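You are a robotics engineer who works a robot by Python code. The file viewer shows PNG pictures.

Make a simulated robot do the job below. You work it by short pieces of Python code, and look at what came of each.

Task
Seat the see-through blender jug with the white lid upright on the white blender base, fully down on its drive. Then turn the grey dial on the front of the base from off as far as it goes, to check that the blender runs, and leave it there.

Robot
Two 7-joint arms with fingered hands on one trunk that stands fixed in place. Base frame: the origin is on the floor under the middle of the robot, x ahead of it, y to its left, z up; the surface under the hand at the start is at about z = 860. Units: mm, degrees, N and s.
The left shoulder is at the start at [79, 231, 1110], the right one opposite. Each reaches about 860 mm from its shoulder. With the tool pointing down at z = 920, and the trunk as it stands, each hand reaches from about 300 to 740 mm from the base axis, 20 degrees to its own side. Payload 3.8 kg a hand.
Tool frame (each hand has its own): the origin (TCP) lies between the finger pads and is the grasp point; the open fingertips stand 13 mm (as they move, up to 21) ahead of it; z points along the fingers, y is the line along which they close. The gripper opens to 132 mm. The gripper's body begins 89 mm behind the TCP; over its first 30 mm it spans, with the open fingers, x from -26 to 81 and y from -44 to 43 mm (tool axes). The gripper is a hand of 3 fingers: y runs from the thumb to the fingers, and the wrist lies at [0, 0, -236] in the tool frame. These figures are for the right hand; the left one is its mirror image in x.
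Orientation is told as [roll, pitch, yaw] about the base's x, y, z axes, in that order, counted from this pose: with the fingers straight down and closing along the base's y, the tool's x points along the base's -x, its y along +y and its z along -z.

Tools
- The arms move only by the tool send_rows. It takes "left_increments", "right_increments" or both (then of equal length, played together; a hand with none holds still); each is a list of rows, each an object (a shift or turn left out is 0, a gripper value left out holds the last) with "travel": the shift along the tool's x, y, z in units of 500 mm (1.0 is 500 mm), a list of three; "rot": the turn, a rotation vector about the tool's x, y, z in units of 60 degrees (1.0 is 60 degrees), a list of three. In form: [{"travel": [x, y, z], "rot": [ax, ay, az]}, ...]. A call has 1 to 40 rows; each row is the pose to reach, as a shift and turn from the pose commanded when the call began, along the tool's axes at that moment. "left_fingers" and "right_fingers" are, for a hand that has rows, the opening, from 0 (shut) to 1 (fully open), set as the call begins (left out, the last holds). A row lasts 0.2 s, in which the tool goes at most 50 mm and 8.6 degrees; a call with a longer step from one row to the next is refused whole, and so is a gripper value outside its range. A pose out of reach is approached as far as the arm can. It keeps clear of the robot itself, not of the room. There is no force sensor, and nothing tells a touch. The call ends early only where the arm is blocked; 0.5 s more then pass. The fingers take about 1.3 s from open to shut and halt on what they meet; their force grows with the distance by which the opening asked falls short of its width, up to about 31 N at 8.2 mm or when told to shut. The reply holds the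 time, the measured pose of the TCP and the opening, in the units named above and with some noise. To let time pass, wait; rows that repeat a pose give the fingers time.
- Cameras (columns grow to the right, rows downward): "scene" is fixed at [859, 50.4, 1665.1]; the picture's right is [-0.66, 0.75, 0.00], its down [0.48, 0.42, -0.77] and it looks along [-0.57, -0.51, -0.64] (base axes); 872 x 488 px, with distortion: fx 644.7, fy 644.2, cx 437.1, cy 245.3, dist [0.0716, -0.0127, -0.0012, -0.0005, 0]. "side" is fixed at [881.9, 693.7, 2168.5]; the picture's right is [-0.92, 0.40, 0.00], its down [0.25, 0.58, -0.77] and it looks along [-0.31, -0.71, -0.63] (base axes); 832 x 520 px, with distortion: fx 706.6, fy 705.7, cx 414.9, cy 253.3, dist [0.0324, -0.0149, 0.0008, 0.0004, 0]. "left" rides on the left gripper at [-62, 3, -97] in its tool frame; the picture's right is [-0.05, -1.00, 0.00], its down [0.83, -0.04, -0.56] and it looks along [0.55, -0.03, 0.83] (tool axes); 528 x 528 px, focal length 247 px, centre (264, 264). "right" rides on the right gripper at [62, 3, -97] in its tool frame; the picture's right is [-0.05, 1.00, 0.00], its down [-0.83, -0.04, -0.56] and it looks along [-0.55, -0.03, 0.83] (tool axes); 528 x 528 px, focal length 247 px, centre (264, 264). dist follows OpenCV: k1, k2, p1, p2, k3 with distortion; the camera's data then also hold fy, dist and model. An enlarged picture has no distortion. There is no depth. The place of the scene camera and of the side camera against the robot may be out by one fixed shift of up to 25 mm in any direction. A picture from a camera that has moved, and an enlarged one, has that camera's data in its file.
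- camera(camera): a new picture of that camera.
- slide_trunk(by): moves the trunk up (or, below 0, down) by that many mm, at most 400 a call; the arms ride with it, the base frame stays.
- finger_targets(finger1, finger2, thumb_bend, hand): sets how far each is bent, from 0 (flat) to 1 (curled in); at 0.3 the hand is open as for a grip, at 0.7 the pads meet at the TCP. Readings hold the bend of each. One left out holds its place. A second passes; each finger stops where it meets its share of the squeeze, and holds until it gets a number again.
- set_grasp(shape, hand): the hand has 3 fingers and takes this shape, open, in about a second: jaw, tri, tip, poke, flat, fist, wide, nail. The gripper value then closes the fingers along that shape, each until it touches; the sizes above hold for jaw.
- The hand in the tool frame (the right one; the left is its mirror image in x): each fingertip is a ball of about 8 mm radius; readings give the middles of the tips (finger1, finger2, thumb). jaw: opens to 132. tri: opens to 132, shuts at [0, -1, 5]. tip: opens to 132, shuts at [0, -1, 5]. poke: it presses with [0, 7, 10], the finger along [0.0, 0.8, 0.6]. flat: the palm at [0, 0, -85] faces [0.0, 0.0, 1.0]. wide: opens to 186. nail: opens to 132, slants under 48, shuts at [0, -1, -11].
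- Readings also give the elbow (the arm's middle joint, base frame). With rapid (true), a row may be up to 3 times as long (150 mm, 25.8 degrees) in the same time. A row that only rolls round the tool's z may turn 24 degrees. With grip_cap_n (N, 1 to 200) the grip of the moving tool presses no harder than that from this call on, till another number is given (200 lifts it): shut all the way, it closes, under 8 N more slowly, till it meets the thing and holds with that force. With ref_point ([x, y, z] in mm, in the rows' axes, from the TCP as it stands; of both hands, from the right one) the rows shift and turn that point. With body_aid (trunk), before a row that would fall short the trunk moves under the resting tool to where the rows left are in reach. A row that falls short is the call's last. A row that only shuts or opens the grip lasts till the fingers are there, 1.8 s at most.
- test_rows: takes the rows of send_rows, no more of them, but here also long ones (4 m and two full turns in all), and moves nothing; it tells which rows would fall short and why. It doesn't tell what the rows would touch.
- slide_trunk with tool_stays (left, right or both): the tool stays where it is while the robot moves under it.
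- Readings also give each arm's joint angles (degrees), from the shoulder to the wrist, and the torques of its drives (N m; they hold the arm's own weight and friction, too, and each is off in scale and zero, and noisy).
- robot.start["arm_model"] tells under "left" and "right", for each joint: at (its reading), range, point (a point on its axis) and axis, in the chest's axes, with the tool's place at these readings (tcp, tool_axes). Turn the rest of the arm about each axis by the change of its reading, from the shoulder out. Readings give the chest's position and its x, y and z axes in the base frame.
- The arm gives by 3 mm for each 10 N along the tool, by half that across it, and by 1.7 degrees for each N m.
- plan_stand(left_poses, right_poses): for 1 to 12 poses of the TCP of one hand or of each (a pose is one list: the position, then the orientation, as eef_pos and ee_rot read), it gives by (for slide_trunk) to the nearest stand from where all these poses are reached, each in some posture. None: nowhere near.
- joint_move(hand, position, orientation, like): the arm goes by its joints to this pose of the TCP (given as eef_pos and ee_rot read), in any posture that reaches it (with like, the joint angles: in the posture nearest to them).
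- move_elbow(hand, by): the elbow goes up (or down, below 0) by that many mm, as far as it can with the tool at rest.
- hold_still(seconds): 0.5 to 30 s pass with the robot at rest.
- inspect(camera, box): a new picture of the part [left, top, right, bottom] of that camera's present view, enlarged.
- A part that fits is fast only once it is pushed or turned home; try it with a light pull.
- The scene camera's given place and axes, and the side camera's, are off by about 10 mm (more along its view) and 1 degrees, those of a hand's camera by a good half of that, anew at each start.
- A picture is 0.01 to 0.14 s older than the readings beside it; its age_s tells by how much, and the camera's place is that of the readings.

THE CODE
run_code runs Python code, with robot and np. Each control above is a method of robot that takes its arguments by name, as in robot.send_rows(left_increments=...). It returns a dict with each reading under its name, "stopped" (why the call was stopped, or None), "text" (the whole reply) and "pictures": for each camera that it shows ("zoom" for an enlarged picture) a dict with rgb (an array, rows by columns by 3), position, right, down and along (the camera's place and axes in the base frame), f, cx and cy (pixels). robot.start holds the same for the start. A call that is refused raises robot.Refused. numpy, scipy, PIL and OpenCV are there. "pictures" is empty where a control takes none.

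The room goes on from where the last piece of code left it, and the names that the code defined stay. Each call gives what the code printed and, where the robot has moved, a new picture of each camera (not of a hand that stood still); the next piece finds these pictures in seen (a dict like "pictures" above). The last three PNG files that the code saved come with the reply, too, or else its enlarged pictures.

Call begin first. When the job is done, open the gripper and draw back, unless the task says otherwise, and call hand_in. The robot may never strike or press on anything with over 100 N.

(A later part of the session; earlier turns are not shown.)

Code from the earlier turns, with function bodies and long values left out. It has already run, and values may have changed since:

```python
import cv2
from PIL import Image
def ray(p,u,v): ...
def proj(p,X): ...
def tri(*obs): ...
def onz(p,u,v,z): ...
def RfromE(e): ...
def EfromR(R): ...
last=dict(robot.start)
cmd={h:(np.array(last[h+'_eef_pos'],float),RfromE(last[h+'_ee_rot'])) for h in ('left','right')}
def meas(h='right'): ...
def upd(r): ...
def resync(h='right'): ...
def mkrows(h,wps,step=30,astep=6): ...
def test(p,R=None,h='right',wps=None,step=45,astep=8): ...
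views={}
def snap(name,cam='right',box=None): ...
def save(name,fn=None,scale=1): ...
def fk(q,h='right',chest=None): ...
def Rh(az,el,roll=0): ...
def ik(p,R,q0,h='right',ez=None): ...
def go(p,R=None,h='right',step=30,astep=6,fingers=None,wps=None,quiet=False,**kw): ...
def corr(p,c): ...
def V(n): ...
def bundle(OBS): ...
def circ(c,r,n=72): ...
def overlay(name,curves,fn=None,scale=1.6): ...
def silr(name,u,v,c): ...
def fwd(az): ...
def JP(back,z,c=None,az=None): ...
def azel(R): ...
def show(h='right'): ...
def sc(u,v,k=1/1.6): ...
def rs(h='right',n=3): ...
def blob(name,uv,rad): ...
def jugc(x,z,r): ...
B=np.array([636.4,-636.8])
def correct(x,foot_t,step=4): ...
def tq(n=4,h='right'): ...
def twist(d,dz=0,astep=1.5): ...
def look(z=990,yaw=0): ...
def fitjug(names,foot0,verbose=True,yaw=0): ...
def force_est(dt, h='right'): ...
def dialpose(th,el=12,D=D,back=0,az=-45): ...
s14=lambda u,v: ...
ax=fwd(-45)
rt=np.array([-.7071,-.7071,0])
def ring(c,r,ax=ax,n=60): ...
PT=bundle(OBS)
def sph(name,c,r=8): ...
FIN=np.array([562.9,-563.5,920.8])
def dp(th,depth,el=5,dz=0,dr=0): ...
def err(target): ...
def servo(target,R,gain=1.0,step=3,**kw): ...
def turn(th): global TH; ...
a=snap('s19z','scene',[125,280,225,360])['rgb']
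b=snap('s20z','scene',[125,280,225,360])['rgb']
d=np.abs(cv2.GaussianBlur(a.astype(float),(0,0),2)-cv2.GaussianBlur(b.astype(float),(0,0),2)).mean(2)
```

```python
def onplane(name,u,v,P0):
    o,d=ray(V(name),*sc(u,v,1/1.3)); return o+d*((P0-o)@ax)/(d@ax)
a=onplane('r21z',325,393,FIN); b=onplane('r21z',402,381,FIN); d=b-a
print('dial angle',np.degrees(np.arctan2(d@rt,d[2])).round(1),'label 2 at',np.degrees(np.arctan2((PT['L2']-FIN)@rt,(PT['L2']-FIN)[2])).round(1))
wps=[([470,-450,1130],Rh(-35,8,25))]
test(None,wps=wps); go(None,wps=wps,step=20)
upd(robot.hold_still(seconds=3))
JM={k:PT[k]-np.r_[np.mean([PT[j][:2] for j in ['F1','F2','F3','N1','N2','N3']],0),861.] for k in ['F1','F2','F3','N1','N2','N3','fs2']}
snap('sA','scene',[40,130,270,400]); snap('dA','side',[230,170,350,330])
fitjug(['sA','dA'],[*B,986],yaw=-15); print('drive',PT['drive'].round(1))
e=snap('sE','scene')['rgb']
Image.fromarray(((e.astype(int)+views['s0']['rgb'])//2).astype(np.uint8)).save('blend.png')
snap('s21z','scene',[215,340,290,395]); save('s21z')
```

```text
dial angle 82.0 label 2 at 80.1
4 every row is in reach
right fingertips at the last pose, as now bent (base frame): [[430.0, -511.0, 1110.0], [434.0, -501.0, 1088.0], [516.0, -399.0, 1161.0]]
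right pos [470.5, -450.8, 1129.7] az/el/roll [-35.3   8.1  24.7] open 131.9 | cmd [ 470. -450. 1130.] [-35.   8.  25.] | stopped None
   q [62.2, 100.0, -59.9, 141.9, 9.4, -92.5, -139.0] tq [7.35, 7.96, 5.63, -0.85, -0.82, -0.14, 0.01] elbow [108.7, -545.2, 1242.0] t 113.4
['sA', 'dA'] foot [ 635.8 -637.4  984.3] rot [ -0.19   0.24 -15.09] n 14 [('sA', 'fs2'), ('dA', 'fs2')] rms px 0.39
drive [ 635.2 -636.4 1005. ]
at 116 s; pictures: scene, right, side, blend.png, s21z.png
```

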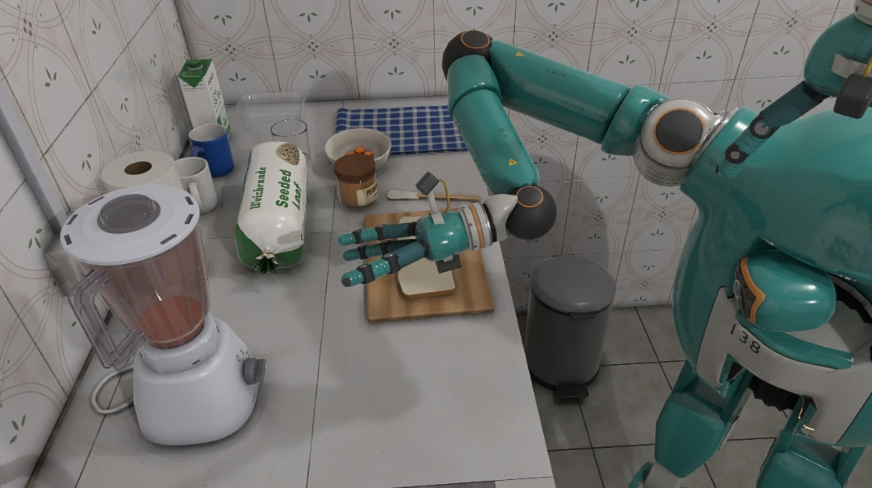

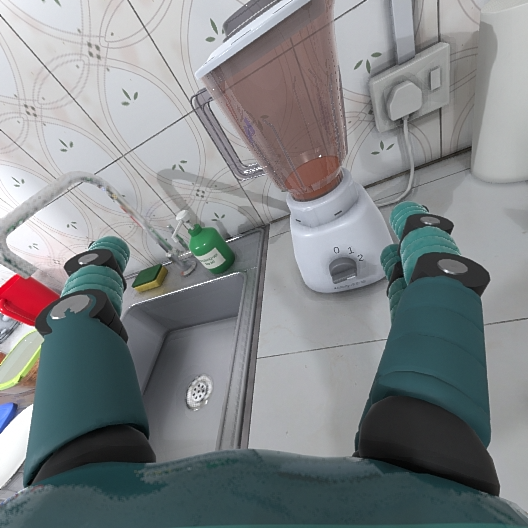

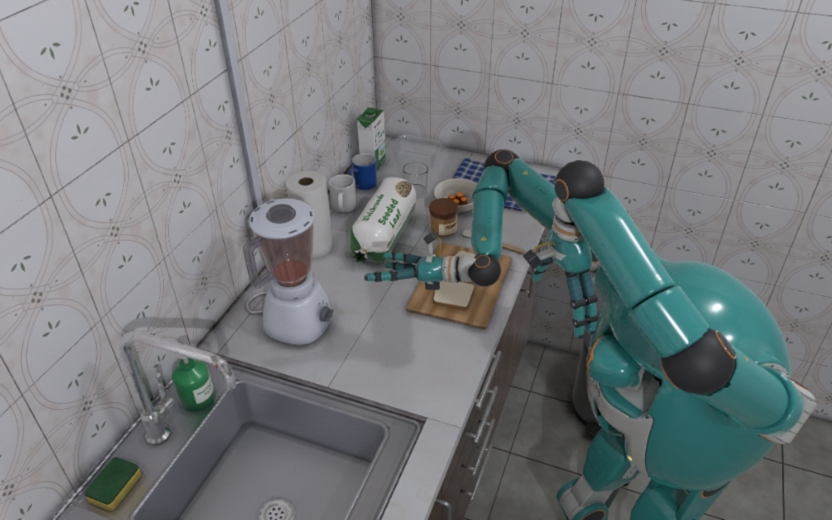

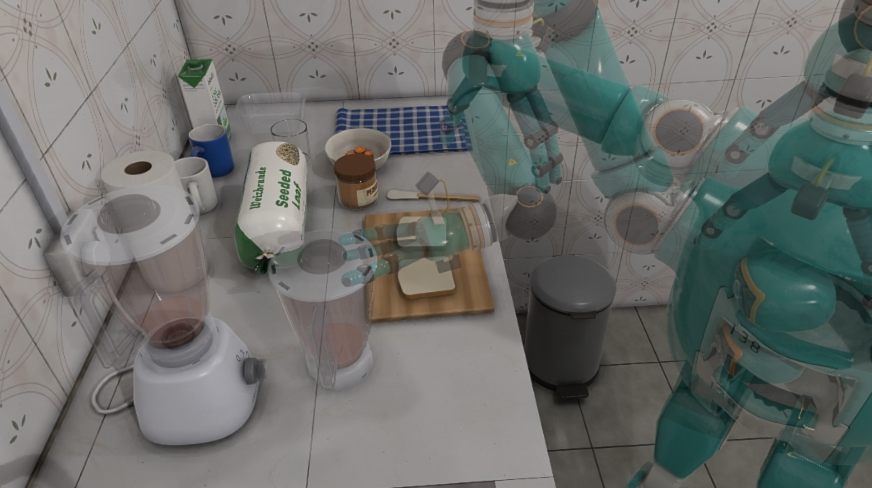

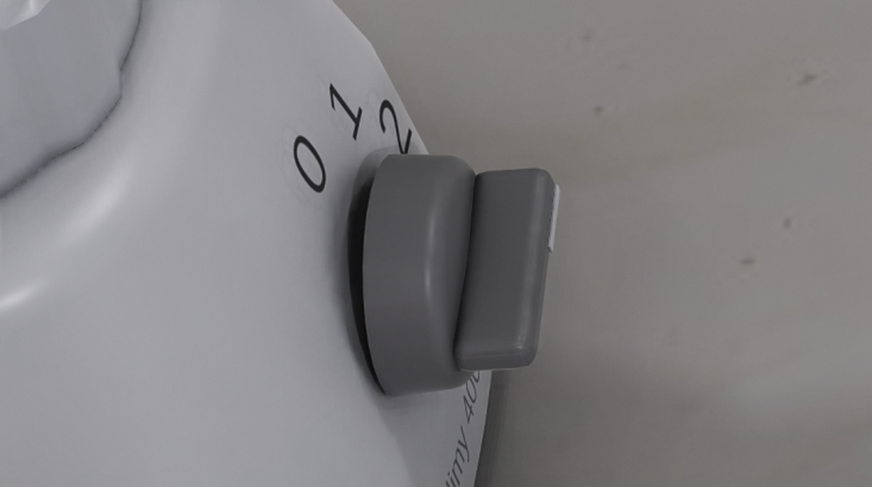

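Request:
hand_in()

```text
Handed in.
```

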